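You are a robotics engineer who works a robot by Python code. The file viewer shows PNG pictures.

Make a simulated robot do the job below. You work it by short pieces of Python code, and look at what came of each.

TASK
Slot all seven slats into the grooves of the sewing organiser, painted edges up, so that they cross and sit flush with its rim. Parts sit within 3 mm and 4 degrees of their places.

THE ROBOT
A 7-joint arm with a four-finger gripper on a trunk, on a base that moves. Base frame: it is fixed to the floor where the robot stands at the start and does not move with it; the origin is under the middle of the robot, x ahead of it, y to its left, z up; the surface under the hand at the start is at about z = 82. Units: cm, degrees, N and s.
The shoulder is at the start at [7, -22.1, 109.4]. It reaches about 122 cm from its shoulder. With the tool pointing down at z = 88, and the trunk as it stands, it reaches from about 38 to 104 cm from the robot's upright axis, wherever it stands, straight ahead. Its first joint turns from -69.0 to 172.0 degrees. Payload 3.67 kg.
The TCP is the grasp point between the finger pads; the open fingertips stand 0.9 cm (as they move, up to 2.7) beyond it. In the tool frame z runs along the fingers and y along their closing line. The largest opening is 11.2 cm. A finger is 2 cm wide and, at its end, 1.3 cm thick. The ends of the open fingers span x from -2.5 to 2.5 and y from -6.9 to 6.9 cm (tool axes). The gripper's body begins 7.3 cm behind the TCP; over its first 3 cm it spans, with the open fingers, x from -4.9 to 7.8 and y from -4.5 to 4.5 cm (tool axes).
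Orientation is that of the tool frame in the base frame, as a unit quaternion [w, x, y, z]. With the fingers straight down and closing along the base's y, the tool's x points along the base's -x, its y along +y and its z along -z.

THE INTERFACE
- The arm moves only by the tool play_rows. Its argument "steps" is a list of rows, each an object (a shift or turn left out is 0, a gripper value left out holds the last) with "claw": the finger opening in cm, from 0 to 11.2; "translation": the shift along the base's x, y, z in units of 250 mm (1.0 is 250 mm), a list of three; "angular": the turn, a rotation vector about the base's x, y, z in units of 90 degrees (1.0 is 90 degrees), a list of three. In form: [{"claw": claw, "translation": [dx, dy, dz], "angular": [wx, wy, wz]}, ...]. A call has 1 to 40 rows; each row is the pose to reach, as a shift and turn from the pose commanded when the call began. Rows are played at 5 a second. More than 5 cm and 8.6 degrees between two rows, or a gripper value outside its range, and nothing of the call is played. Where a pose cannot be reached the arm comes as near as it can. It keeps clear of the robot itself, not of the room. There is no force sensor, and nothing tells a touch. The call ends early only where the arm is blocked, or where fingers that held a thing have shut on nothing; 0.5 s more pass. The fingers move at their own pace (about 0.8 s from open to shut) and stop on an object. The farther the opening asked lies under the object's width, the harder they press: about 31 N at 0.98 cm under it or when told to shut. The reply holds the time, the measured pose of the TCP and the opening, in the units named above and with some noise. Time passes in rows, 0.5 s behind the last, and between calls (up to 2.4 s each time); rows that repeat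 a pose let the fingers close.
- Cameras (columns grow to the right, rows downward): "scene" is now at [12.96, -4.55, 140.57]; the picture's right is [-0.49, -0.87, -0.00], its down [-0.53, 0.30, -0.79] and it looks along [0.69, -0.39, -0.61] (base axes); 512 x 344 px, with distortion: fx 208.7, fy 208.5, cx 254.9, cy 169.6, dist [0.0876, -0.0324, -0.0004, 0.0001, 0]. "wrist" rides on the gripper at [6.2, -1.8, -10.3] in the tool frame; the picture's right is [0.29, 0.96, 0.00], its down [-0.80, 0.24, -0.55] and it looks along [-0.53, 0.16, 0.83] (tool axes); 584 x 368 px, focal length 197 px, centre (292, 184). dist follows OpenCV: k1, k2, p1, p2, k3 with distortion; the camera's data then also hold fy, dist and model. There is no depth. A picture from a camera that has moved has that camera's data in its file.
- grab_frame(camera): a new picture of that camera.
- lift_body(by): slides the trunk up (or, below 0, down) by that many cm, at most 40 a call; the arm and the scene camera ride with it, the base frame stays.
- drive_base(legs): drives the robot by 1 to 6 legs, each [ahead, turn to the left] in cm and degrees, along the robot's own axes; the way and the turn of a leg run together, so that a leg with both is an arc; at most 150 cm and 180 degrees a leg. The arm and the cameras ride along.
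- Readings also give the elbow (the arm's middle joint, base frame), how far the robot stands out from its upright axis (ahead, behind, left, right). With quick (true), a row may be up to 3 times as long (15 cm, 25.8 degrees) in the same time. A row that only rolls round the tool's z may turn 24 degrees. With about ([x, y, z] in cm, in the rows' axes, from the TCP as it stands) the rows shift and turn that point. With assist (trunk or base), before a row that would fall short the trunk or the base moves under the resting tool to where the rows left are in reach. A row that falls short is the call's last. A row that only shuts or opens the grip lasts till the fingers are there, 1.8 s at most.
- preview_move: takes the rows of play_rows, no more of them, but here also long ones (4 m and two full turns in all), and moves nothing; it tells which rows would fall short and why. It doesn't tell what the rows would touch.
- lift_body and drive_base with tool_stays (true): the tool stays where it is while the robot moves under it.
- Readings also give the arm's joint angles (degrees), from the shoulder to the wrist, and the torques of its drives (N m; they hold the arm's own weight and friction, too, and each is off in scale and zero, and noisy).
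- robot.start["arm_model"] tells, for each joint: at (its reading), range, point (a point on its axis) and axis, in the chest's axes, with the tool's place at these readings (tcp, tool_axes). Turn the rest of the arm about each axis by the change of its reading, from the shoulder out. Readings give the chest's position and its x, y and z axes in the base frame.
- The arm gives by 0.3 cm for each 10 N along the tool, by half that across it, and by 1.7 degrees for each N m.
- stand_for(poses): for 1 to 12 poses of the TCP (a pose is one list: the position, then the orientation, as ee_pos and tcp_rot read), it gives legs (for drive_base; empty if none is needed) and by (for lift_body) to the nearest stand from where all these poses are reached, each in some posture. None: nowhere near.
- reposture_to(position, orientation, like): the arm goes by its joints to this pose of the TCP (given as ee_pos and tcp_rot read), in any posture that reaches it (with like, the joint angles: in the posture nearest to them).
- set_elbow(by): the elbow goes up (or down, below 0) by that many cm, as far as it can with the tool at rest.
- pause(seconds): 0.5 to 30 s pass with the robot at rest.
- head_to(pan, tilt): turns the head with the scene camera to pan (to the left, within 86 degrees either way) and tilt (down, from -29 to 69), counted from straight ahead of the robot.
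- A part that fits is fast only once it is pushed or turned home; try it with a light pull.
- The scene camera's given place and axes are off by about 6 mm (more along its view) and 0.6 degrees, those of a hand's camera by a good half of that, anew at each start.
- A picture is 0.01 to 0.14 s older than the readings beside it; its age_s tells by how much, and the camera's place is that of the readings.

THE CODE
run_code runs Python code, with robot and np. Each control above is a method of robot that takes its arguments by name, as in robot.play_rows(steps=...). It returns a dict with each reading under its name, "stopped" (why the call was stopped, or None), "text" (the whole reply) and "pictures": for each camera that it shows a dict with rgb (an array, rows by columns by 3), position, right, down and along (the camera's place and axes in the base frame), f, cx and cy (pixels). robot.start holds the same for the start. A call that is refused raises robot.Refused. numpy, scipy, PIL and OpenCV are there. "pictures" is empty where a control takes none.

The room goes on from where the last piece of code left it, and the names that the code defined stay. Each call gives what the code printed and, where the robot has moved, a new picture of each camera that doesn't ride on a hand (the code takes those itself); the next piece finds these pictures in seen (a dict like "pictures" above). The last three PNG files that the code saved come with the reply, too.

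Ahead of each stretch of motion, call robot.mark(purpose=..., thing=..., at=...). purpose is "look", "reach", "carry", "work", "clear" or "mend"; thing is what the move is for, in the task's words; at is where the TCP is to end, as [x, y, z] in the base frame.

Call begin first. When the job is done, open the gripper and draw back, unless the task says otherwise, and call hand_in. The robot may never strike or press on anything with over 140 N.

Request:
begin()

```text
The code runs in /workdir/runs/start0.
t: 0.0
ee_pos: [71.04, -18.85, 106.93]
tcp_rot: [0.0, 0.0, 1.0, 0.0]
grip_width: 11.19
joint angles: [156.8, -1.2, 2.8, 104.7, 0.0, -52.1, 3.0]
joint torques: [33.23, 0.94, 0.1, -14.92, -0.26, -0.26, 0.23]
elbow: [30.82, -20.99, 155.8]
trunk travel left (down, up): [-54.2, 29.8]
robot x, y, heading: [0.24, -0.01, -0.1]
stands out: [76.5, 28.0, 30.0, 30.0]
chest position: [-0.04, -0.14, 109.4]
chest axes: [[1.0, 0.0, -0.0002], [0.0, 1.0, 0.0003], [0.0002, -0.0003, 1.0]]
head pan, tilt: [-29.6, 37.5]
at 0 s; pictures: scene
```

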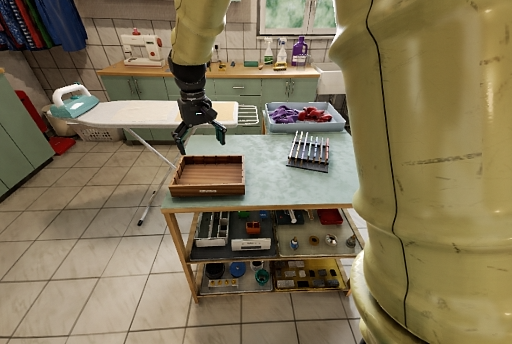

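```python
import json, cv2
from PIL import Image
print({k:v for k,v in robot.start.items() if k not in ('pictures',)})
def save(p,name,scale=1,crop=None):
    im=p['rgb'] if isinstance(p,dict) else p
    if crop: im=im[crop[1]:crop[3],crop[0]:crop[2]]
    if scale!=1: im=cv2.resize(im,None,fx=scale,fy=scale,interpolation=cv2.INTER_CUBIC)
    Image.fromarray(im).save(name)
s=robot.grab_frame(camera='scene'); w=robot.grab_frame(camera='wrist')
S0=s['pictures']['scene']; W0=w['pictures']['wrist']
print({k:v for k,v in S0.items() if k!='rgb'}); print({k:v for k,v in W0.items() if k!='rgb'})
save(S0,'s0.png',6,(150,110,370,230)); save(W0,'w0.png',2)
```

```text
{'stopped': None, 'text': 't: 0.0\nee_pos: [71.04, -18.85, 106.93]\ntcp_rot: [0.0, 0.0, 1.0, 0.0]\ngrip_width: 11.19\njoint angles: [156.8, -1.2, 2.8, 104.7, 0.0, -52.1, 3.0]\njoint torques: [33.23, 0.94, 0.1, -14.92, -0.26, -0.26, 0.23]\nelbow: [30.82, -20.99, 155.8]\ntrunk travel left (down, up): [-54.2, 29.8]\nrobot x, y, heading: [0.24, -0.01, -0.1]\nstands out: [76.5, 28.0, 30.0, 30.0]\nchest position: [-0.04, -0.14, 109.4]\nchest axes: [[1.0, 0.0, -0.0002], [0.0, 1.0, 0.0003], [0.0002, -0.0003, 1.0]]\nhead pan, tilt: [-29.6, 37.5]', 't': 0.0, 'ee_pos': [71.04, -18.85, 106.93], 'tcp_rot': [0.0, 0.0, 1.0, 0.0], 'grip_width': 11.19, 'joint angles': [156.8, -1.2, 2.8, 104.7, 0.0, -52.1, 3.0], 'joint torques': [33.23, 0.94, 0.1, -14.92, -0.26, -0.26, 0.23], 'elbow': [30.82, -20.99, 155.8], 'trunk travel left (down, up)': [-54.2, 29.8], 'robot x, y, heading': [0.24, -0.01, -0.1], 'stands out': [76.5, 28.0, 30.0, 30.0], 'chest position': [-0.04, -0.14, 109.4], 'chest axes': [[1.0, 0.0, -0.0002], [0.0, 1.0, 0.0003], [0.0002, -0.0003, 1.0]], 'head pan, tilt': [-29.6, 37.5], 'arm_model': {'at': [156.78, -1.23, 2.75, 104.69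, 0.04, -52.06, 2.98], 'range': [[-66.0, 170.0], [-23.0, 147.0], [-147.0, 147.0], [2.0, 144.0], [-164.0, 164.0], [-115.0, 115.0], [-172.0, 172.0]], 'point': [[6.98, -13.59, 0.01], [6.98, -22.12, 0.02], [13.13, -21.78, 14.35], [30.82, -20.82, 46.35], [45.17, -20.07, 39.8], [70.88, -18.73, 19.73], [70.88, -18.74, 14.23]], 'axis': [[0.0, -1.0, 0.0003], [0.9191, -0.0001, -0.394], [0.3939, 0.0217, 0.9189], [-0.0526, 0.9986, -0.001], [0.7877, 0.0409, -0.6147], [0.0521, -0.9986, 0.0004], [0.0002, -0.0004, -1.0]], 'slides': [False, False, False, False, False, False, False], 'tcp': [70.88, -18.74, -2.42], 'tool_axes': [[-1.0, -0.0001, -0.0002], [-0.0001, 1.0, -0.0004], [0.0002, -0.0004, -1.0]]}}
{'position': array([ 12.96,  -4.55, 140.57]), 'right': array([-4.936e-01, -8.697e-01, -1.000e-04]), 'down': array([-0.5296,  0.3007, -0.7932]), 'along': array([ 0.6899, -0.3914, -0.609 ]), 'f': 208.7, 'cx': 254.9, 'cy': 169.6, 'fy': 208.5, 'dist': array([ 0.0876, -0.0324, -0.0004,  0.0001,  0.    ]), 'model': 'radial', 'age_s': 0.029}
{'position': array([ 64.81, -20.67, 117.24]), 'right': array([-0.2869,  0.958 ,  0.0013]), 'down': array([0.797 , 0.2379, 0.5552]), 'along': array([ 0.5315,  0.1603, -0.8317]), 'f': 196.8, 'cx': 292.0, 'cy': 184.0, 'age_s': 0.042}
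at 0 s; pictures: s0.png, w0.png
```

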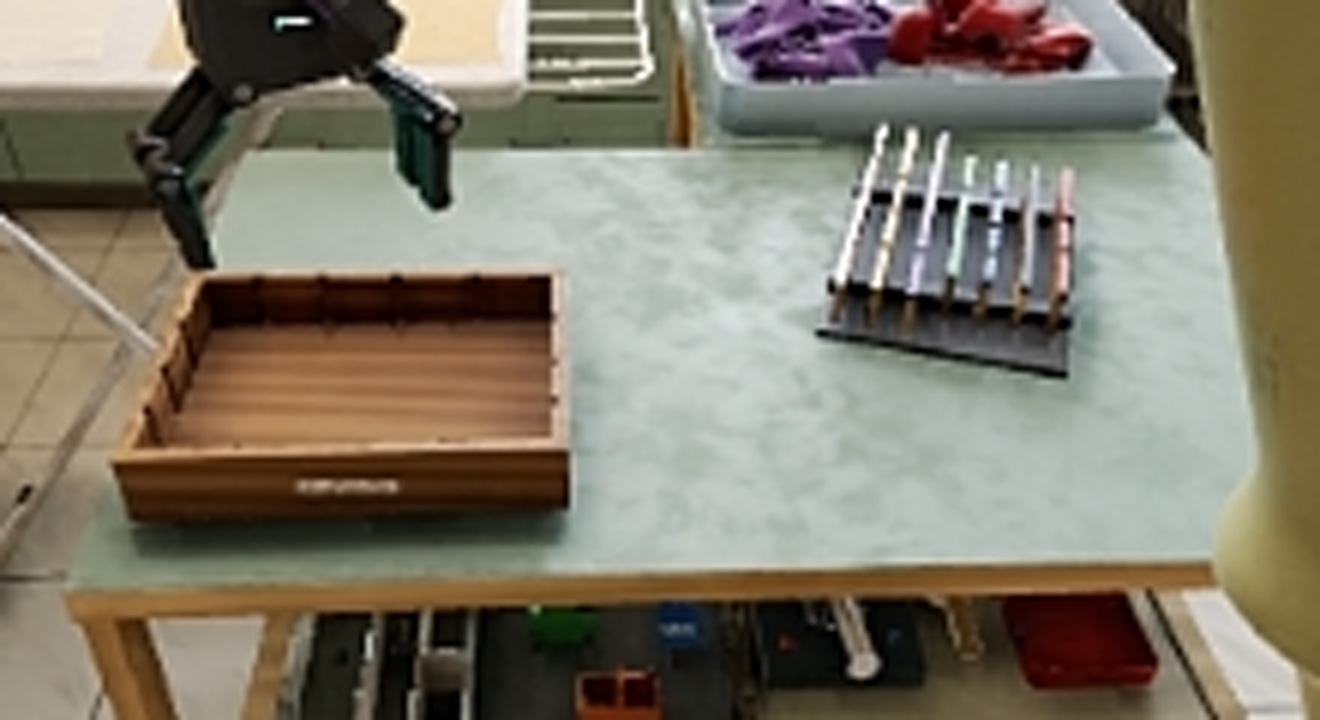

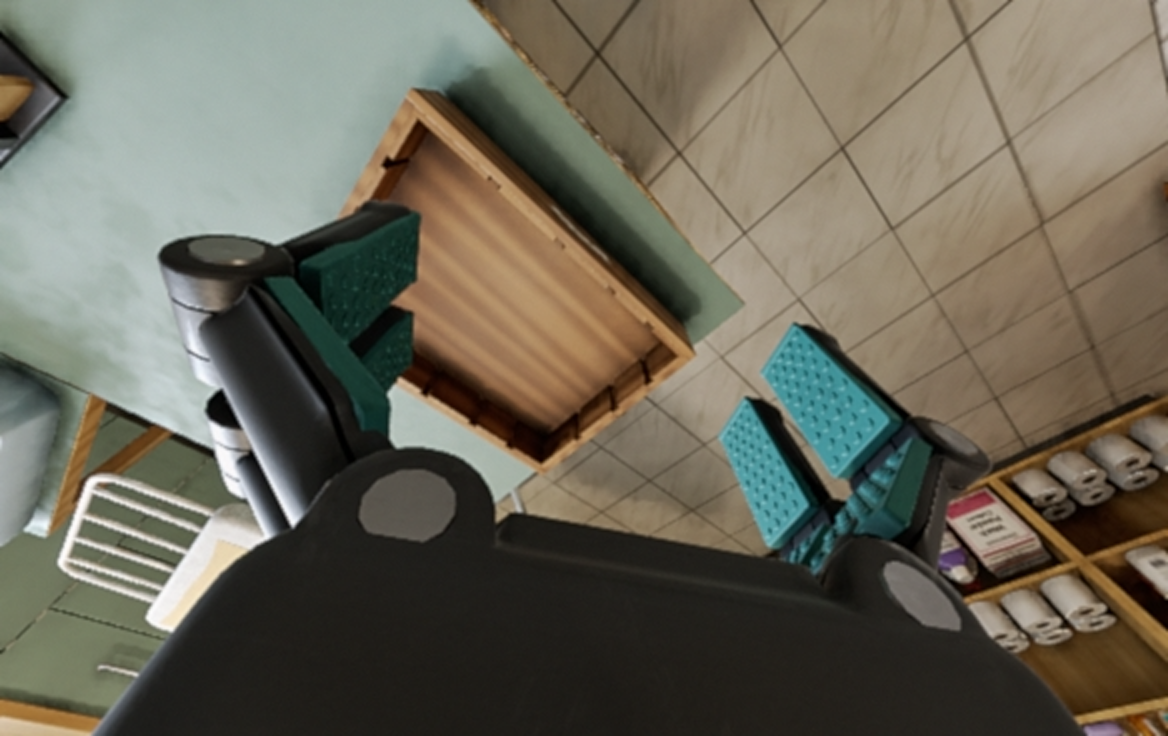

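```python
from scipy.spatial.transform import Rotation as Rot
from scipy.optimize import least_squares
def grab(cam,n=6):
    ps=[robot.grab_frame(camera=cam) for _ in range(n)]
    p=dict(ps[-1]['pictures'][cam])
    p['rgb']=np.mean([q['pictures'][cam]['rgb'].astype(float) for q in ps],0).round().astype(np.uint8)
    for k in ('position','right','down','along'):
        p[k]=np.mean([q['pictures'][cam][k] for q in ps],0)
    p['read']={k:v for k,v in ps[-1].items() if k not in('pictures','text')}
    if 'ee_pos' in ps[-1]:
        p['ee']=np.mean([q['ee_pos'] for q in ps],0); p['q']=np.array(ps[-1]['tcp_rot'])
    return p
def KD(p):
    K=np.array([[p['f'],0,p['cx']],[0,p.get('fy',p['f']),p['cy']],[0,0,1.]])
    return K,np.array(p.get('dist',np.zeros(5)),float)
def RM(p): return np.array([p['right'],p['down'],p['along']],float)
def proj(p,X):
    X=np.atleast_2d(np.array(X,float)); Xc=(X-p['position'])@RM(p).T
    K,D=KD(p)
    uv,_=cv2.projectPoints(Xc,np.zeros(3),np.zeros(3),K,D); return uv.reshape(-1,2)
def ray(p,uv):
    K,D=KD(p); n=cv2.undistortPoints(np.array(uv,float).reshape(-1,1,2),K,D).reshape(-1,2)
    d=np.c_[n,np.ones(len(n))]@RM(p); return d/np.linalg.norm(d,axis=1)[:,None]
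def onz(p,uv,z):
    d=ray(p,uv); t=(z-p['position'][2])/d[:,2]; return p['position']+d*t[:,None]
def tri(obs):
    A=np.zeros((3,3));b=np.zeros(3)
    for p,uv in obs:
        d=ray(p,uv)[0];M=np.eye(3)-np.outer(d,d);A+=M;b+=M@p['position']
    X=np.linalg.solve(A,b); return X,[np.round(proj(p,X)[0]-uv,1) for p,uv in obs]
S0=grab('scene',10);W0=grab('wrist',10)
print(W0['read'])
save(S0,'s0.png',14,(160,145,255,205)); save(S0,'s1.png',16,(280,122,340,180)); save(W0,'w0.png',5,(150,30,380,250))
np.set_printoptions(precision=2,suppress=True,linewidth=150)
def c6(u,v): return np.array([150+(u+.5)/6-.5,110+(v+.5)/6-.5])
print(tri([(S0,c6(112,462)),(W0,np.array([695,353])/2)]))
print(tri([(S0,c6(569,447)),(W0,np.array([412,88])/2)]))
print(tri([(S0,c6(191,272)),(W0,np.array([541,473])/2)]))
print(tri([(S0,c6(65,592)),(W0,np.array([745,304])/2)]))
print(onz(S0,[c6(816,335),c6(1066,378),c6(1076,215),c6(853,188)],82))
```

```text
{'stopped': None, 'taken': ''}
(array([79.73, -5.63, 87.41]), [array([0.8, 0.4]), array([1. , 1.4])])
(array([ 67.  , -30.79,  87.67]), [array([ 0.4, -0.2]), array([1.6, 0.7])])
(array([ 99.27, -15.23,  87.14]), [array([0.5, 0.4]), array([0.5, 1.1])])
(array([75.81, -0.84, 82.09]), [array([0.6, 0.3]), array([0.7, 1. ])])
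[[ 74.98 -56.39  82.  ]
 [ 61.39 -69.29  82.  ]
 [ 78.25 -87.16  82.  ]
 [ 92.04 -73.08  82.  ]]
at 0 s; pictures: s0.png, s1.png, w0.png
```

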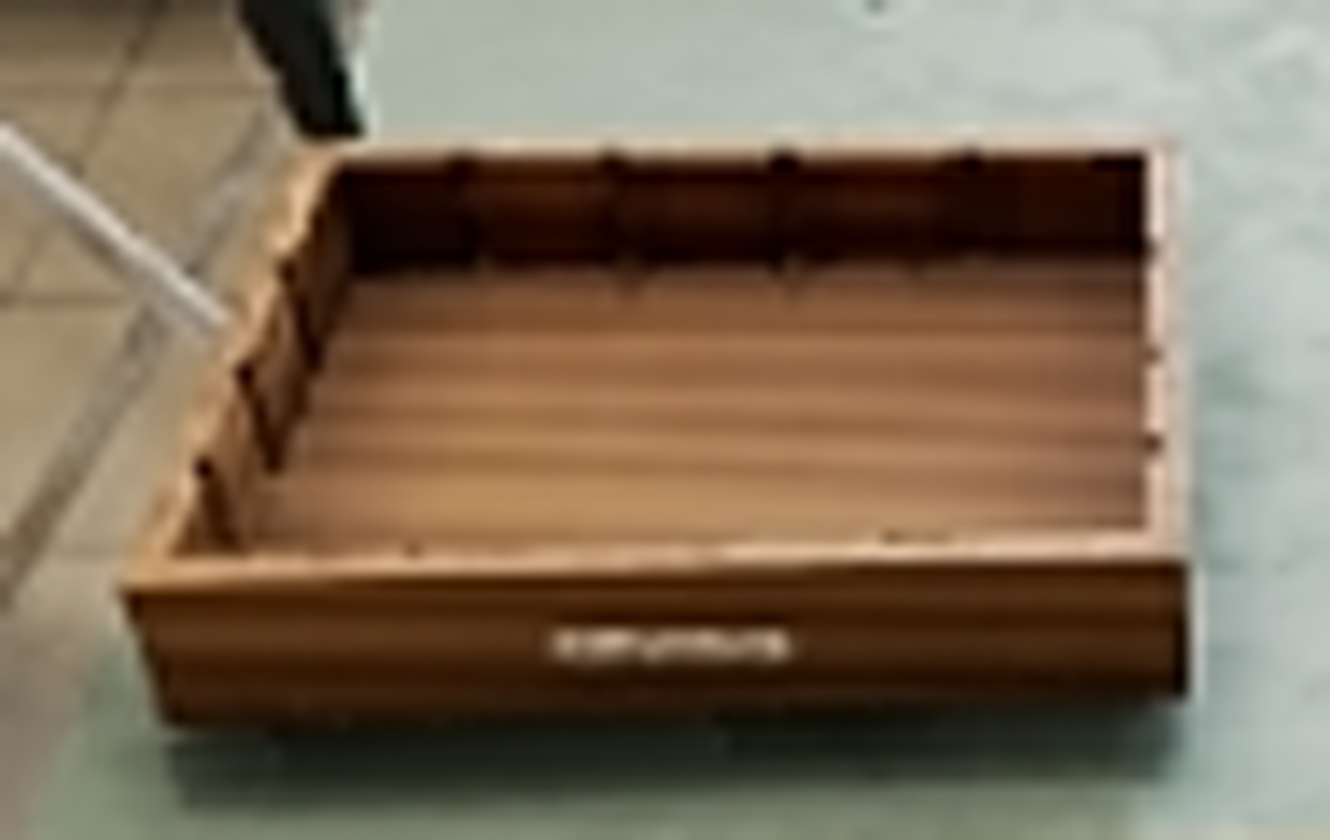

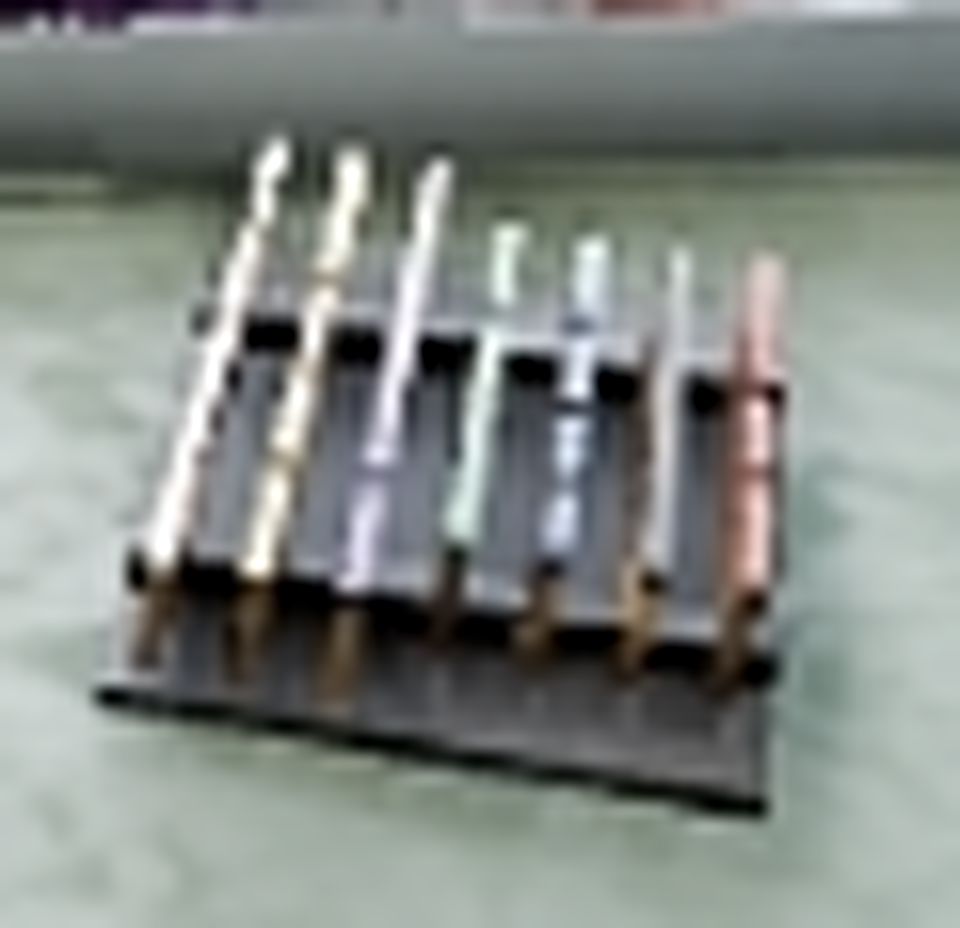

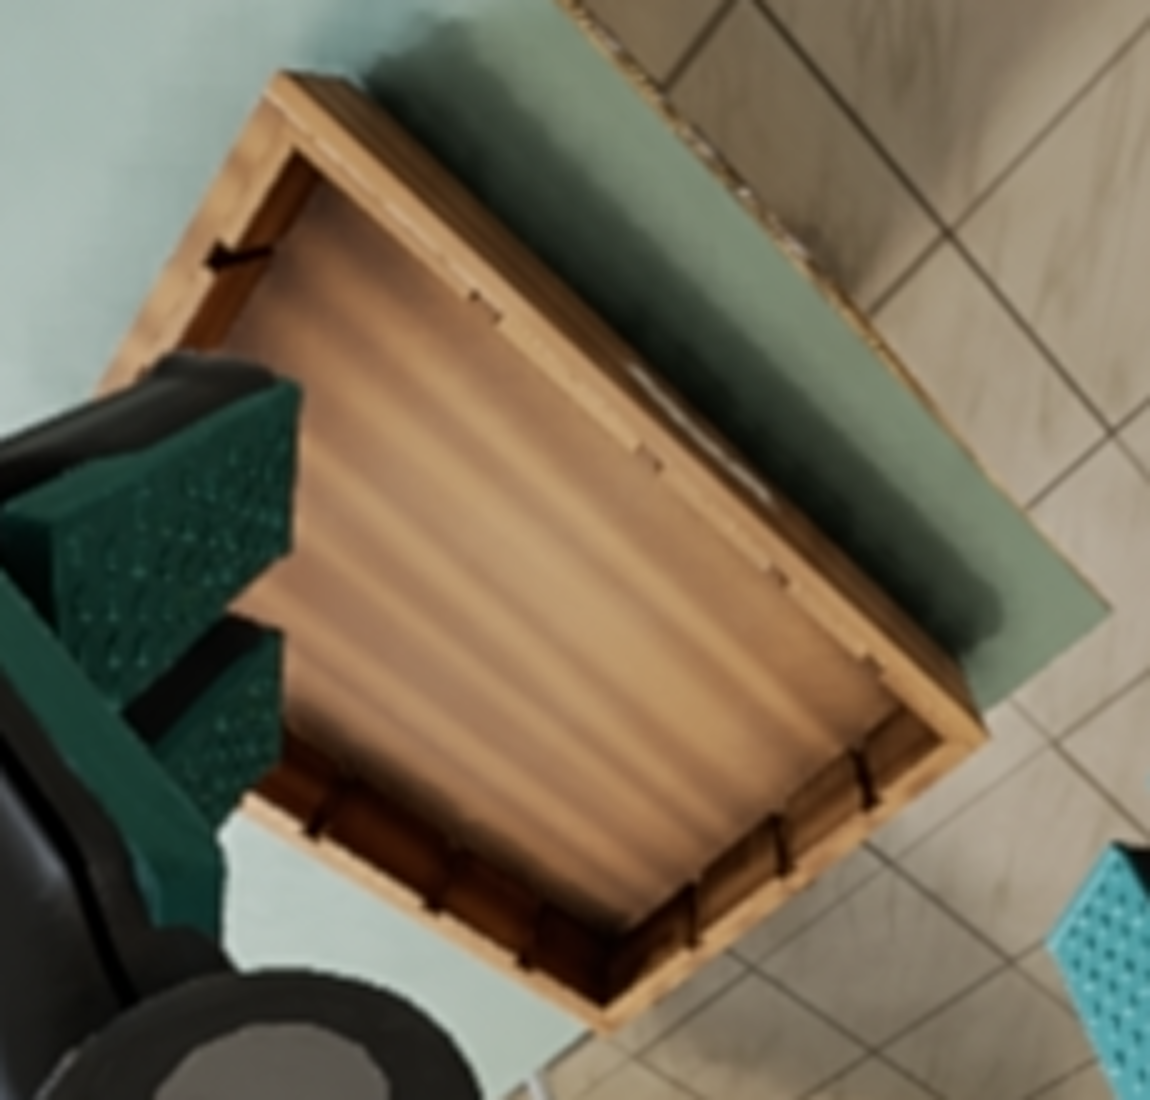

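```python
def cc(u,v,s,x0,y0): return np.array([x0+(u+.5)/s-.5,y0+(v+.5)/s-.5])
pts={'c_nr':(277,70),'c_nl':(989,738),'c_fl':(607,1037),'i_nr':(296,150),'i_nl':(945,740),'i_fl':(602,1006),'n1':(485,306),'n2':(652,458),'n3':(778,575),'n4':(873,665),'l1':(872,803),'l2':(787,872),'l3':(692,945),'f4':(525,965),'f3':(432,908),'f2':(313,833),'r1':(213,256)}
P={k:onz(W0,cc(*v,5,150,30),87.4)[0] for k,v in pts.items()}
a=P['c_nl']-P['c_nr'];a/=np.linalg.norm(a);b=np.array([a[1],-a[0],0])
print(np.degrees(np.arctan2(a[1],a[0])))
for k,v in P.items(): print(k,v,round((v-P['c_nr'])@a,2),round((v-P['c_nr'])@b,2))
sl=[((160,562),(278,140)),((256,578),(352,148)),((350,590),(440,158)),((457,542),(512,224)),((556,556),(596,236)),((655,570),(682,246)),((752,590),(768,256))]
for n,f in sl:
    A,B=onz(S0,[cc(*n,16,280,122),cc(*f,16,280,122)],87.3)
    print(A,B,(A+B)/2,np.linalg.norm(A-B),np.degrees(np.arctan2(*(B-A)[[1,0]])))
print(robot.grab_frame(camera='wrist')['text'])
print([m for m in dir(robot) if not m.startswith('_')])
r=robot.preview_move(steps=[{'translation':[(80-71)/25,(-62+18.85)/25,0],'angular':[0,0,-.5]},{'translation':[(83-71)/25,(-65+18.85)/25,-.8],'angular':[0,0,-.5]},{'translation':[(70-71)/25,(-78+18.85)/25,-.8],'angular':[0,0,-.5]},{'translation':[(83-71)/25,(-23+18.85)/25,-.8],'angular':[0,0,.7]}])
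print(r['text'])
```

```text
63.415729076312886
c_nr [ 66.99 -31.19  87.4 ] 0.0 0.0
c_nl [79.66 -5.87 87.4 ] 28.31 0.0
c_fl [ 98.78 -15.33  87.4 ] 28.41 21.33
i_nr [ 68.57 -30.63  87.4 ] 1.2 1.16
i_nl [80.18 -7.34 87.4 ] 27.23 1.13
i_fl [ 96.92 -15.99  87.4 ] 26.99 19.97
n1 [ 70.81 -25.39  87.4 ] 6.89 0.83
n2 [ 73.52 -19.9   87.4 ] 13.02 0.79
n3 [ 75.97 -15.07  87.4 ] 18.43 0.82
n4 [ 78.12 -10.93  87.4 ] 23.1 0.89
l1 [83.5  -8.81 87.4 ] 27.4 4.75
l2 [ 87.55 -10.76  87.4 ] 27.47 9.24
l3 [ 92.35 -13.25  87.4 ] 27.39 14.65
f4 [ 95.45 -19.64  87.4 ] 23.06 20.28
f3 [ 93.38 -23.81  87.4 ] 18.41 20.3
f2 [ 90.89 -28.65  87.4 ] 12.96 20.24
r1 [ 71.69 -32.63  87.4 ] 0.81 4.85
[ 73.94 -57.25  87.3 ] [ 92.84 -76.47  87.3 ] [ 83.39 -66.86  87.3 ] 26.948756780408836 -45.49122794648777
[ 71.96 -59.1   87.3 ] [ 91.09 -78.26  87.3 ] [ 81.53 -68.68  87.3 ] 27.083684320509214 -45.041176836692856
[ 70.18 -60.99  87.3 ] [ 89.02 -80.34  87.3 ] [ 79.6  -70.67  87.3 ] 27.002873911141535 -45.77522318614362
[ 70.57 -65.18  87.3 ] [ 84.23 -79.28  87.3 ] [ 77.4  -72.23  87.3 ] 19.624349929226124 -45.92322133706629
[ 68.64 -67.1   87.3 ] [ 82.23 -81.06  87.3 ] [ 75.44 -74.08  87.3 ] 19.47692806315265 -45.75306484912552
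[ 66.74 -69.    87.3 ] [ 80.33 -82.96  87.3 ] [ 73.53 -75.98  87.3 ] 19.48389518914998 -45.753258240360246
[ 64.67 -70.6   87.3 ] [ 78.45 -84.83  87.3 ] [ 71.56 -77.71  87.3 ] 19.81029108958796 -45.905350686094984
taken
['Refused', 'start']
every row is in reach
at 0 s; pictures: scene
```

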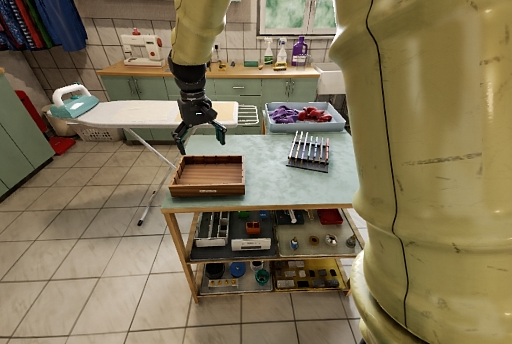

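```python
R0=Rot.from_quat([0,1,0,0])
def Ryaw(y): return Rot.from_euler('z',y,degrees=True)*R0
cmd={'p':np.array([71.04,-18.85,106.93]),'R':R0,'claw':11.2}
last={}
def q2R(q): return Rot.from_quat([q[1],q[2],q[3],q[0]])
def yawof(R): 
    v=R.apply([-1,0,0]); return np.degrees(np.arctan2(v[1],v[0]))
def play(poses,show=True):
    rows=[{'claw':float(c),'translation':[float(v) for v in (np.array(p)-cmd['p'])/25],'angular':[float(v) for v in (R*cmd['R'].inv()).as_rotvec(degrees=True)/90]} for p,R,c in poses]
    r=robot.play_rows(steps=rows)
    cmd.update(p=np.array(poses[-1][0],float),R=poses[-1][1],claw=poses[-1][2])
    last.clear(); last.update(r)
    if show or r['stopped']:
        Rm=q2R(r['tcp_rot'])
        print('t',r['t'],'stopped',r['stopped'],'ee',r['ee_pos'],'err',np.array(r['ee_pos'])-cmd['p'],'yaw %.2f'%yawof(Rm),'rerr',(Rm*cmd['R'].inv()).as_rotvec(degrees=True),'grip',r['grip_width'])
    return r
def path(wps,v=4.0,w=7.5,blend=2.0,nmin=2):
    # wps: list of (pos,yaw,claw); smooth, eased path from the commanded pose
    y0=cmd.get('yaw',0.)
    Q=np.array([[*cmd['p'],y0,cmd['claw']]]+[[*p,y,c] for p,y,c in wps],float)
    d=np.maximum(np.linalg.norm(np.diff(Q[:,:3],axis=0),axis=1)/v,np.abs(np.diff(Q[:,3]))/w)+1e-6
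    s=np.r_[0,np.cumsum(d)];T=s[-1]
    n=max(nmin,int(np.ceil(T+1.5)))
    sp=np.minimum(1,np.minimum(np.arange(1,n+1),np.arange(n,0,-1))/2.5); u=np.cumsum(sp);u=u/u[-1]*T
    out=np.array([[np.interp(x,s,Q[:,k]) for k in range(5)] for x in u])
    return out
def go(wps,**k):
    o=path(wps,**k); r=play([(q[:3],Ryaw(q[3]),q[4]) for q in o]); cmd['yaw']=o[-1,3]; return r
views=[]
def shot(name,n=8):
    p=grab('wrist',n); p['name']=name; p['ee']=np.array(last.get('ee_pos',robot.start['ee_pos'])); p['q']=np.array(last.get('tcp_rot',robot.start['tcp_rot'])); p['cmd']=dict(cmd); p['grip']=last.get('grip_width',11.19)
    views.append(p); return p
W0=shot('W0')
robot.mark(purpose='reach',thing='first long slat',at=[83.4,-66.9,87.5])
r=go([((79.6,-56.0,101.5),-38,9.0)])
print(r['text'], r['pictures'].keys())
W1=shot('W1'); save(W1,'w1.png',2); save(W1,'w1z.png',5,(0,40,280,280))
```

```text
t 2.9 stopped None ee [79.48, -56.07, 101.44] err [-0.12 -0.07 -0.06] yaw -38.17 rerr [-0.18  0.18 -0.17] grip 9.07
t: 2.9
ee_pos: [79.48, -56.07, 101.44]
tcp_rot: [-0.001, 0.327, 0.945, -0.002]
grip_width: 9.07
joint angles: [140.7, 15.2, -20.5, 80.2, 1.8, -58.1, 11.9]
joint torques: [41.77, -16.68, -1.05, -15.28, -0.22, -0.22, 0.29]
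elbow: [41.09, -37.09, 145.7]
joints allow a turn about the tool's z of: [190.0, -220.0]
trunk travel left (down, up): [-54.2, 29.8]
robot x, y, heading: [0.24, -0.01, -0.1]
stands out: [86.1, 28.0, 30.0, 62.6]
chest position: [-0.03, -0.15, 109.4]
chest axes: [[1.0, 0.0001, -0.0003], [-0.0001, 1.0, 0.0004], [0.0003, -0.0004, 1.0]]
head pan, tilt: [-29.6, 37.5] dict_keys([])
at 3 s; pictures: scene, w1.png, w1z.png
```

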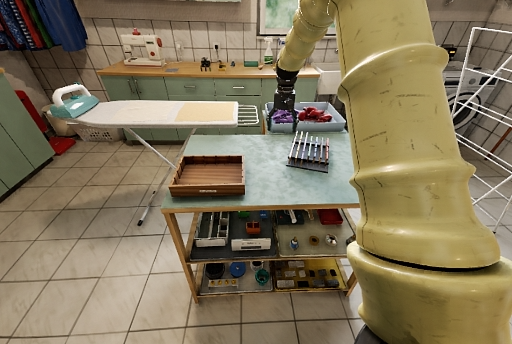

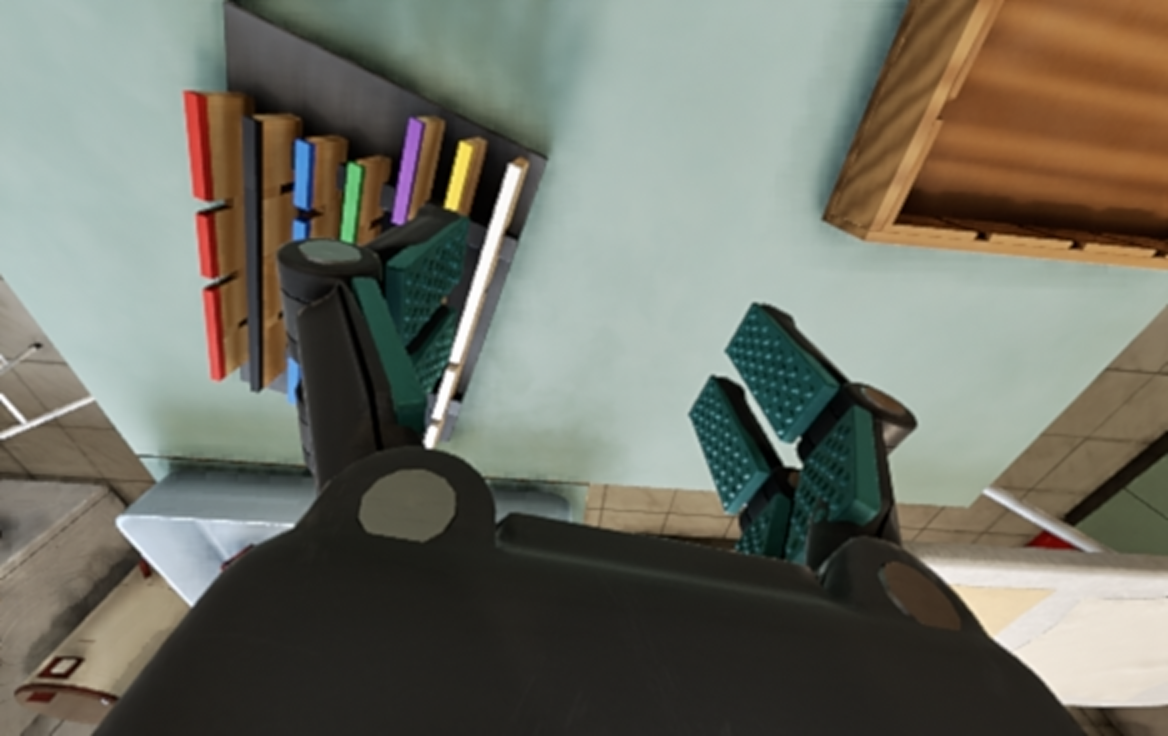

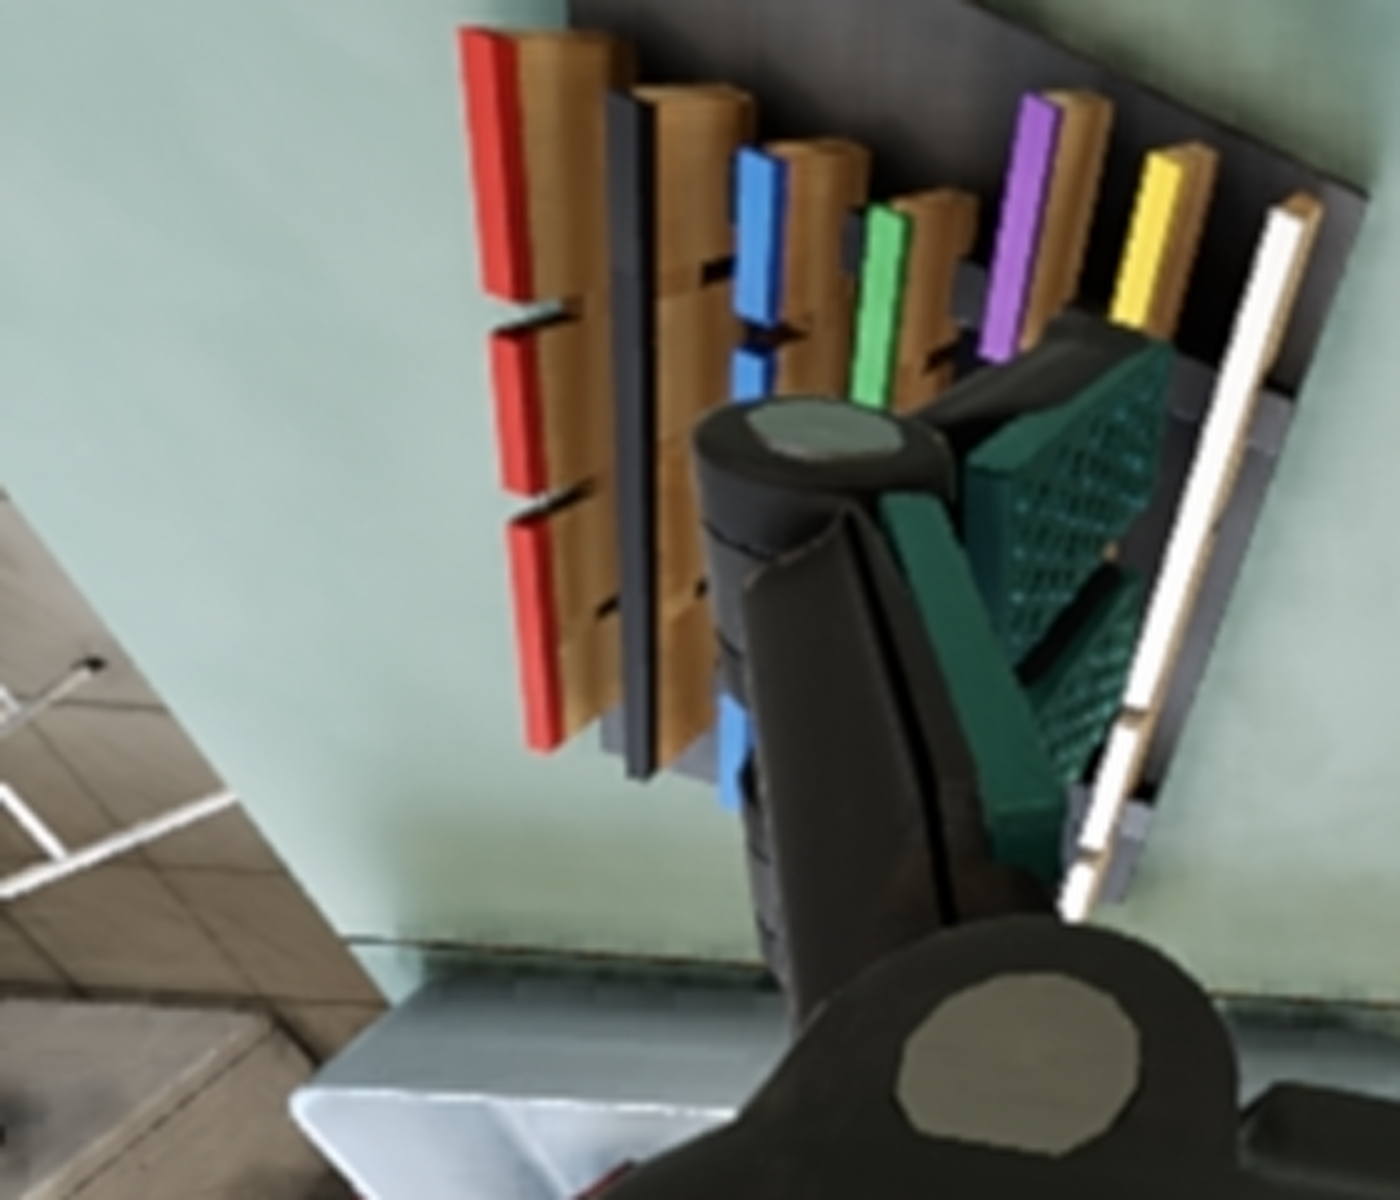

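```python
ur=np.array([np.cos(np.radians(-45.7)),np.sin(np.radians(-45.7)),0]);vr=np.array([-ur[1],ur[0],0]);cr=np.array([77.4,-72.3,0])
def rk(X): return np.round([(X-cr)@ur,(X-cr)@vr,X[2]],2)
print('tri')
for nm,a_,b_ in [('red n',(752,590),(480,30)),('red f',(768,256),(540,750)),('white n',(160,562),(1288,208)),('purple n',(350,590),(1040,96)),('blue n',(556,556),(757,150))]:
    X,e=tri([(S0,cc(*a_,16,280,122)),(W1,cc(*b_,5,0,40))]);print(nm,rk(X),e)
for z in (87.3,):
  for nm,l in {'red':[(480,30),(500,297),(510,335),(521,490),(526,520),(540,750)],'black':[(627,97),(638,778)],'blue':[(757,150),(754,322),(753,348),(730,807)],'green':[(886,206)],'purple':[(1040,96),(995,361)],'yellow':[(1165,152)],'white':[(1288,208),(1137,708),(1127,727),(1093,848),(1083,865)]}.items():
    print(nm,[rk(onz(W1,cc(*q,5,0,40),z)[0])[:2] for q in l])
print('scene')
for nm,l in {'yellow':[(256,578),(290,465),(325,280),(352,148)],'purple':[(350,590),(378,465),(440,158)],'green':[(457,542),(497,315),(512,224)],'blue':[(556,556),(565,490),(573,410),(583,325),(596,236)],'red':[(752,590),(757,475),(762,390),(768,256)]}.items():
    print(nm,[rk(onz(S0,cc(*q,16,280,122),87.3)[0])[:2] for q in l])
S1=grab('scene',10); save(S1,'s1.png',16,(280,122,340,180))
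```

```text
tri
red n [-8.21 -8.45 86.5 ] [array([ 0.9, -0.6]), array([5.9, 0. ])]
red f [11.61 -8.36 86.73] [array([ 0.6, -0.7]), array([ 3.1, -1.5])]
white n [-11.86   7.84  86.5 ] [array([ 0.7, -0. ]), array([2.8, 0.7])]
purple n [-11.78   2.39  86.6 ] [array([ 0.9, -0.2]), array([4.1, 0.7])]
blue n [-8.26 -3.06 86.61] [array([ 0.9, -0.5]), array([4.7, 0.1])]
red [array([-8.21, -8.41]), array([-2.62, -8.46]), array([-1.77, -8.31]), array([ 2.43, -8.34]), array([ 3.3 , -8.28]), array([11.5, -8.4])]
black [array([-8.17, -5.7 ]), array([11.43, -5.68])]
blue [array([-8.27, -3.16]), array([-4.47, -3.05]), array([-3.84, -3.04]), array([11.48, -3.03])]
green [array([-8.29, -0.5 ])]
purple [array([-11.77,   2.2 ]), array([-5.92,  2.27])]
yellow [array([-11.86,   4.85])]
white [array([-11.93,   7.61]), array([2.43, 7.81]), array([3.23, 7.7 ]), array([8.39, 7.84]), array([9.26, 7.7 ])]
scene
yellow [array([-13.25,   5.33]), array([-7.03,  5.14]), array([4.39, 5.45]), array([13.83,  5.64])]
purple [array([-13.13,   2.73]), array([-6.33,  2.66]), array([13.87,  2.7 ])]
green [array([-9.86,  0.09]), array([3.57, 0.01]), array([9.76, 0.01])]
blue [array([-9.84, -2.64]), array([-6.25, -2.67]), array([-1.64, -2.62]), array([ 3.64, -2.6 ]), array([ 9.64, -2.66])]
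red [array([-10.11,  -7.92]), array([-3.93, -7.94]), array([ 1.05, -7.98]), array([ 9.7 , -7.99])]
at 3 s; pictures: s1.png
```

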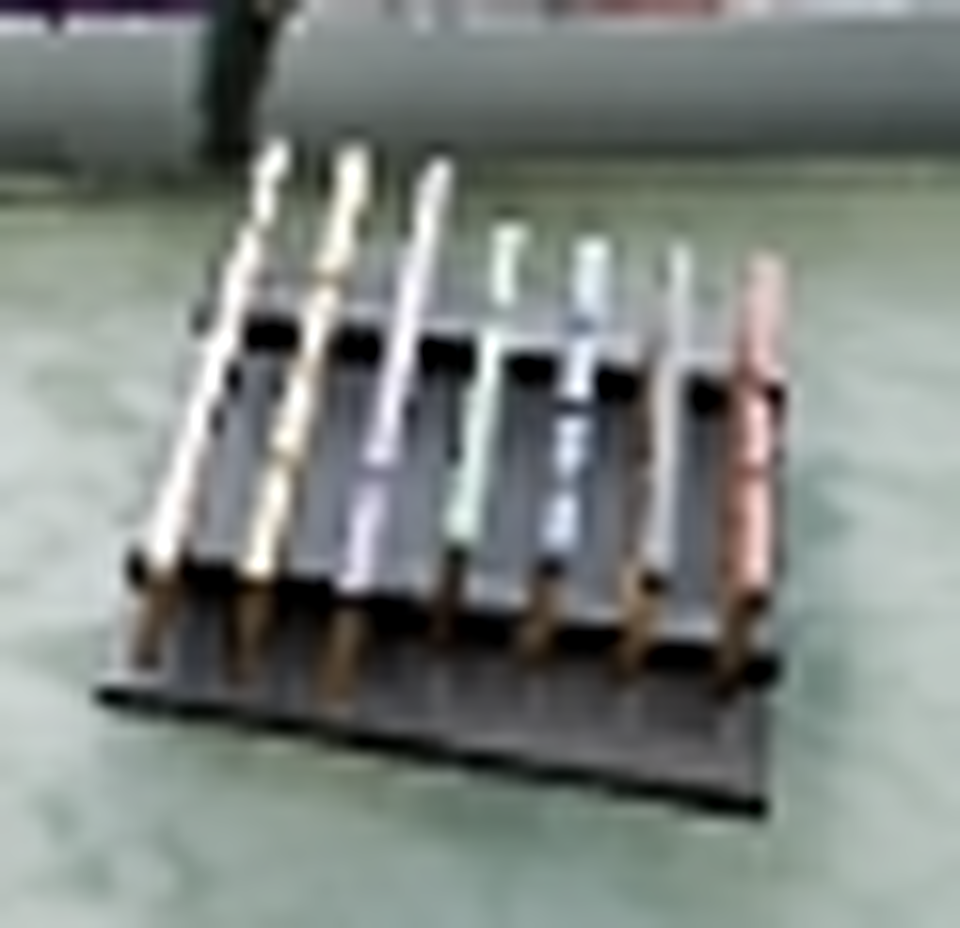

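```python
ps=[robot.grab_frame(camera='wrist')['pictures']['wrist'] for _ in range(5)]
print(np.array([p['position'] for p in ps]), np.array([p['along'] for p in ps])*100)
def rp(u,v,z): return cr+u*ur+v*vr+np.array([0,0,z])
robot.mark(purpose='reach',thing='blue slat',at=[float(x) for x in rp(1.6,-3.05,88)])
r=go([(rp(1.6,-3.05,96.0),-45.7,5.0)])
W2=shot('W2'); save(W2,'w2.png',2); save(W2,'w2z.png',5,(160,0,460,280))
```

```text
[[ 73.53 -53.84 111.69]
 [ 73.53 -53.84 111.69]
 [ 73.53 -53.84 111.69]
 [ 73.53 -53.84 111.69]
 [ 73.53 -53.84 111.69]] [[ 51.5  -20.41 -83.25]
 [ 51.5  -20.41 -83.25]
 [ 51.5  -20.41 -83.25]
 [ 51.5  -20.41 -83.25]
 [ 51.5  -20.41 -83.25]]
t 5.4 stopped None ee [76.14, -75.58, 96.18] err [-0.19 -0.    0.18] yaw -45.80 rerr [ 0.09  0.21 -0.1 ] grip 4.96
at 5 s; pictures: scene, w2.png, w2z.png
```

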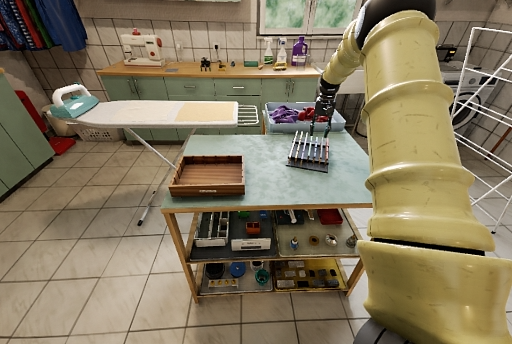

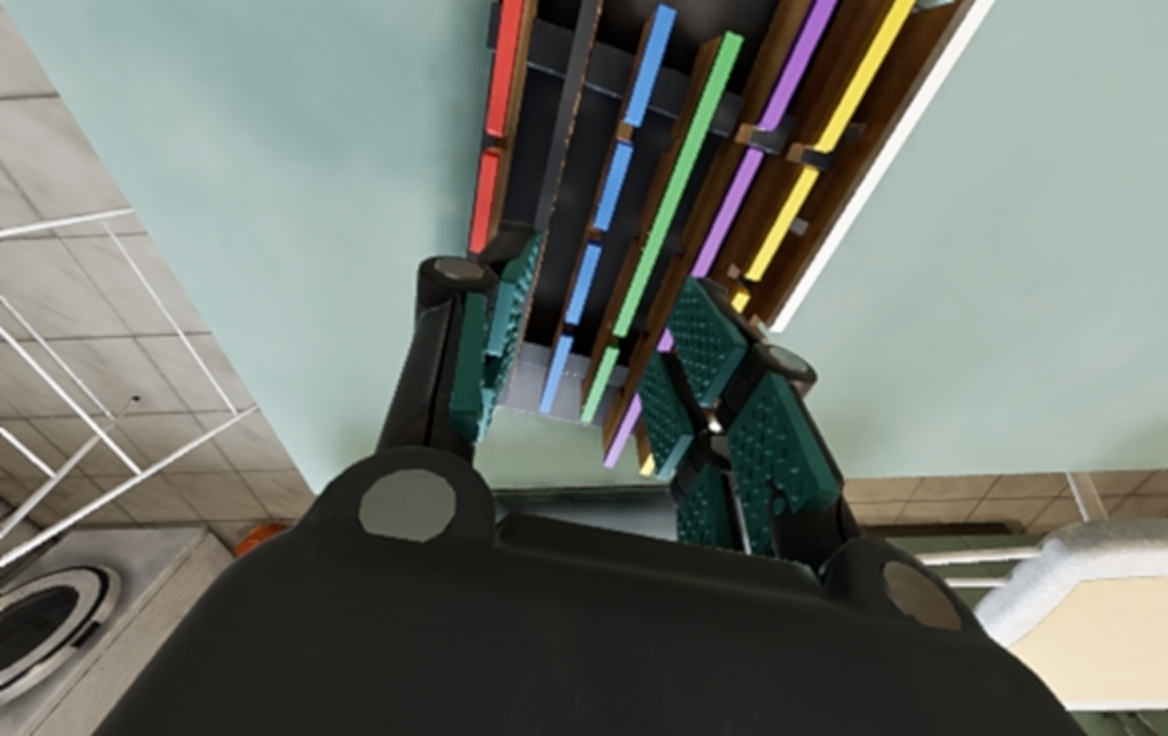

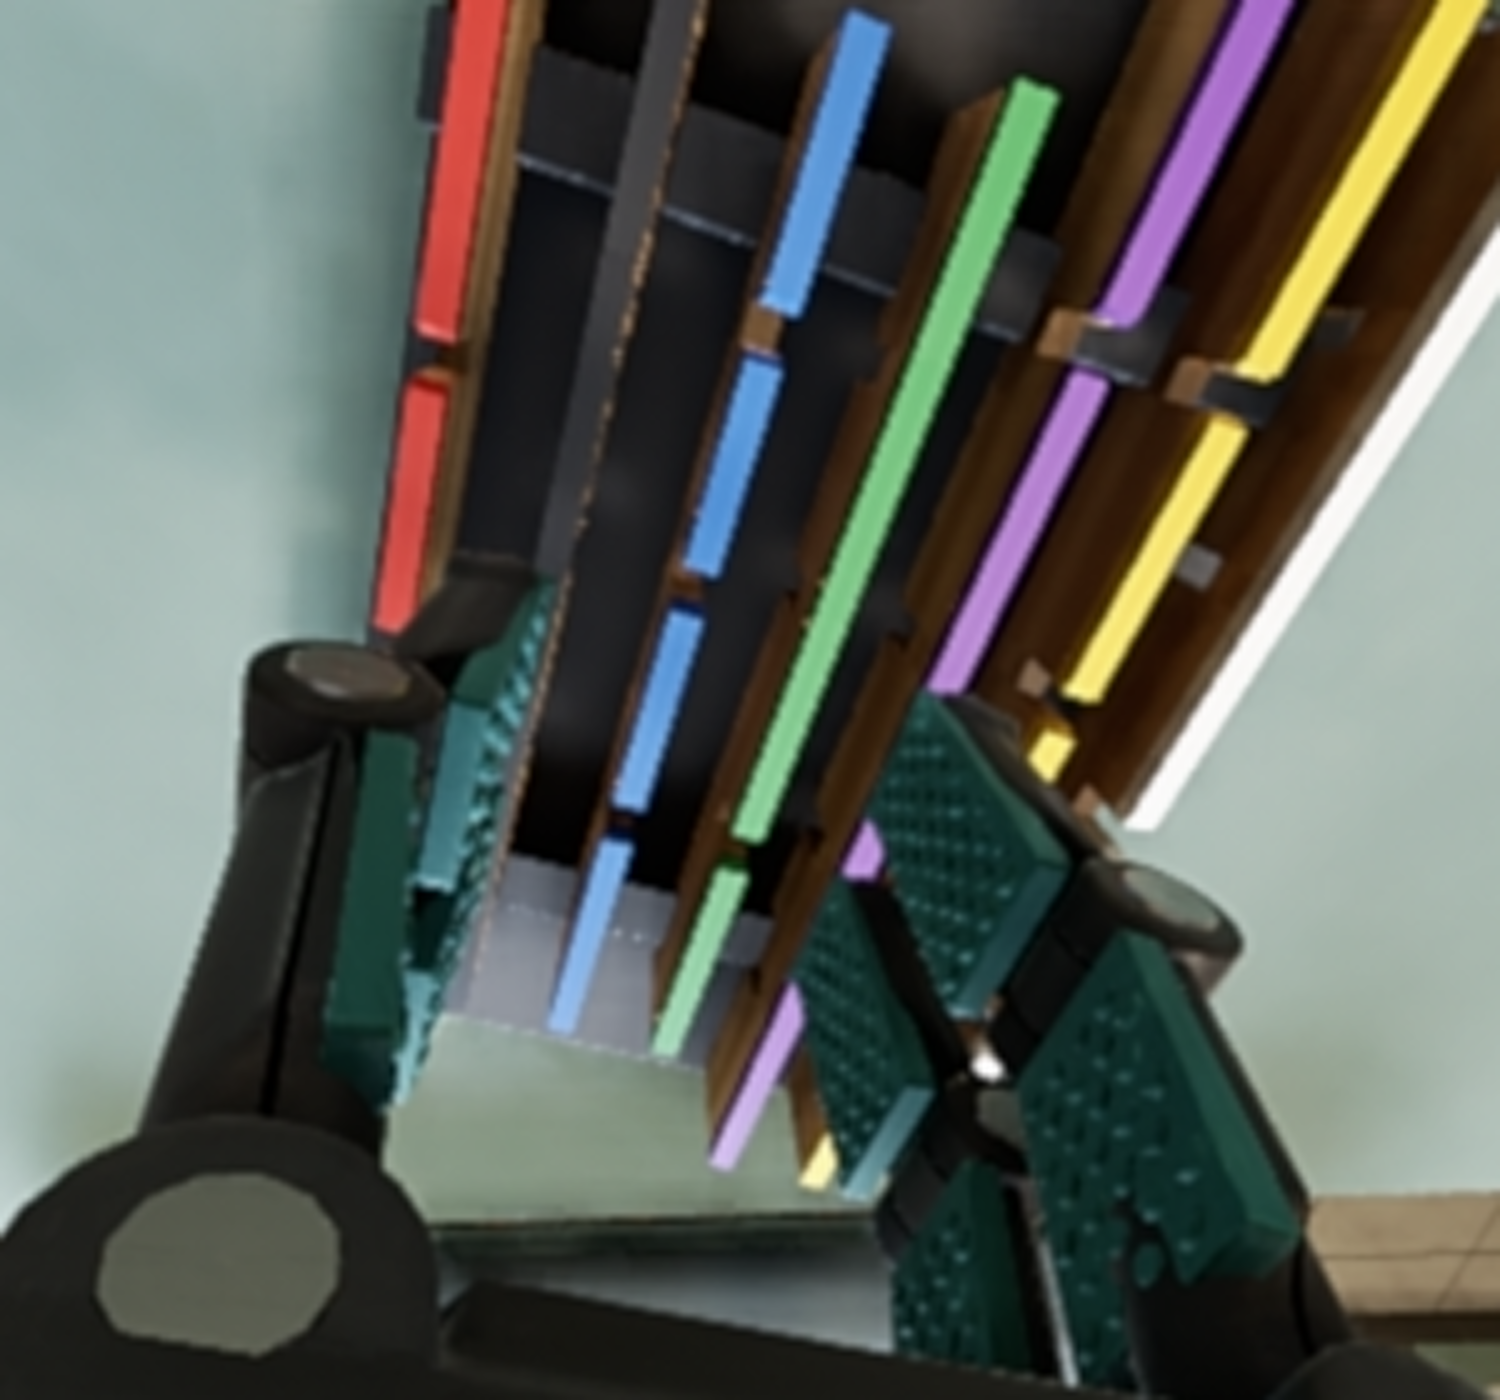

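```python
np.set_printoptions(precision=3)
for p in views:
    Rm=q2R(p['q']); Rc=p['cmd']['R']
    Rcam=Rot.from_matrix(RM(p).T)
    print(p['name'],'meas',Rm.inv().apply(p['position']-p['ee']),(Rm.inv()*Rcam).as_rotvec(degrees=True),'cmd',Rc.inv().apply(p['position']-p['cmd']['p']),(Rc.inv()*Rcam).as_rotvec(degrees=True))
for nm,a_,b_ in [('blue n',(757,150),(870,18)),('blue n1',(754,322),(780,312)),('blue n1b',(753,348),(763,362)),('green n',(886,206),(1039,86)),('red1',(500,297),(434,338)),('red2',(510,335),(428,382)),('red3',(521,490),(392,631)),('purple',(995,361),(1122,320)),('white',(1137,708),(1143,826)),('blue f',(730,807),(560,1031))]:
    X,e=tri([(W1,cc(*a_,5,0,40)),(W2,cc(*b_,5,160,0))]);print(nm,rk(X),e)
def gam(im,g=0.6): return (255*(im/255.)**g).astype(np.uint8)
save(gam(W0['rgb']),'a.png',4,(120,80,480,300));save(gam(W1['rgb']),'b.png',4,(120,80,480,300));save(gam(W2['rgb']),'c.png',7,(200,95,400,260))
```

```text
W0 meas [  6.23  -1.82 -10.31] [-28.988 -21.482  71.101] cmd [  6.23  -1.82 -10.31] [-28.988 -21.482  71.101]
W1 meas [  6.062  -1.97  -10.238] [-29.002 -21.478  70.906] cmd [  6.113  -2.035 -10.19 ] [-28.739 -21.654  71.02 ]
W2 meas [  5.986  -1.987 -10.175] [-29.079 -21.361  71.005] cmd [  6.084  -2.103 -10.38 ] [-28.856 -21.264  71.12 ]
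blue n [-8.28 -3.11 87.37] [array([0.1, 0.1]), array([-0. , -0.2])]
blue n1 [-4.5  -3.06 87.3 ] [array([-0.1, -0.2]), array([0.1, 0.3])]
blue n1b [-3.77 -3.1  87.19] [array([0. , 0.1]), array([-0. , -0.2])]
green n [-8.31 -0.43 87.42] [array([0.1, 0.3]), array([-0.1, -0.5])]
red1 [-2.53 -8.52 87.18] [array([0.2, 0.3]), array([-0.2, -0.5])]
red2 [-1.76 -8.44 87.18] [array([-0.5, -0.7]), array([0.4, 0.9])]
red3 [ 2.66 -8.51 87.06] [array([0.1, 0.3]), array([-0.1, -0.4])]
purple [-6.01  2.32 87.49] [array([-0. , -0.1]), array([0. , 0.2])]
white [ 2.18  7.8  87.52] [array([-0. , -0.5]), array([0.1, 0.7])]
blue f [11.4  -2.99 87.37] [array([-0.,  0.]), array([ 0., -0.])]
at 5 s; pictures: a.png, b.png, c.png
```

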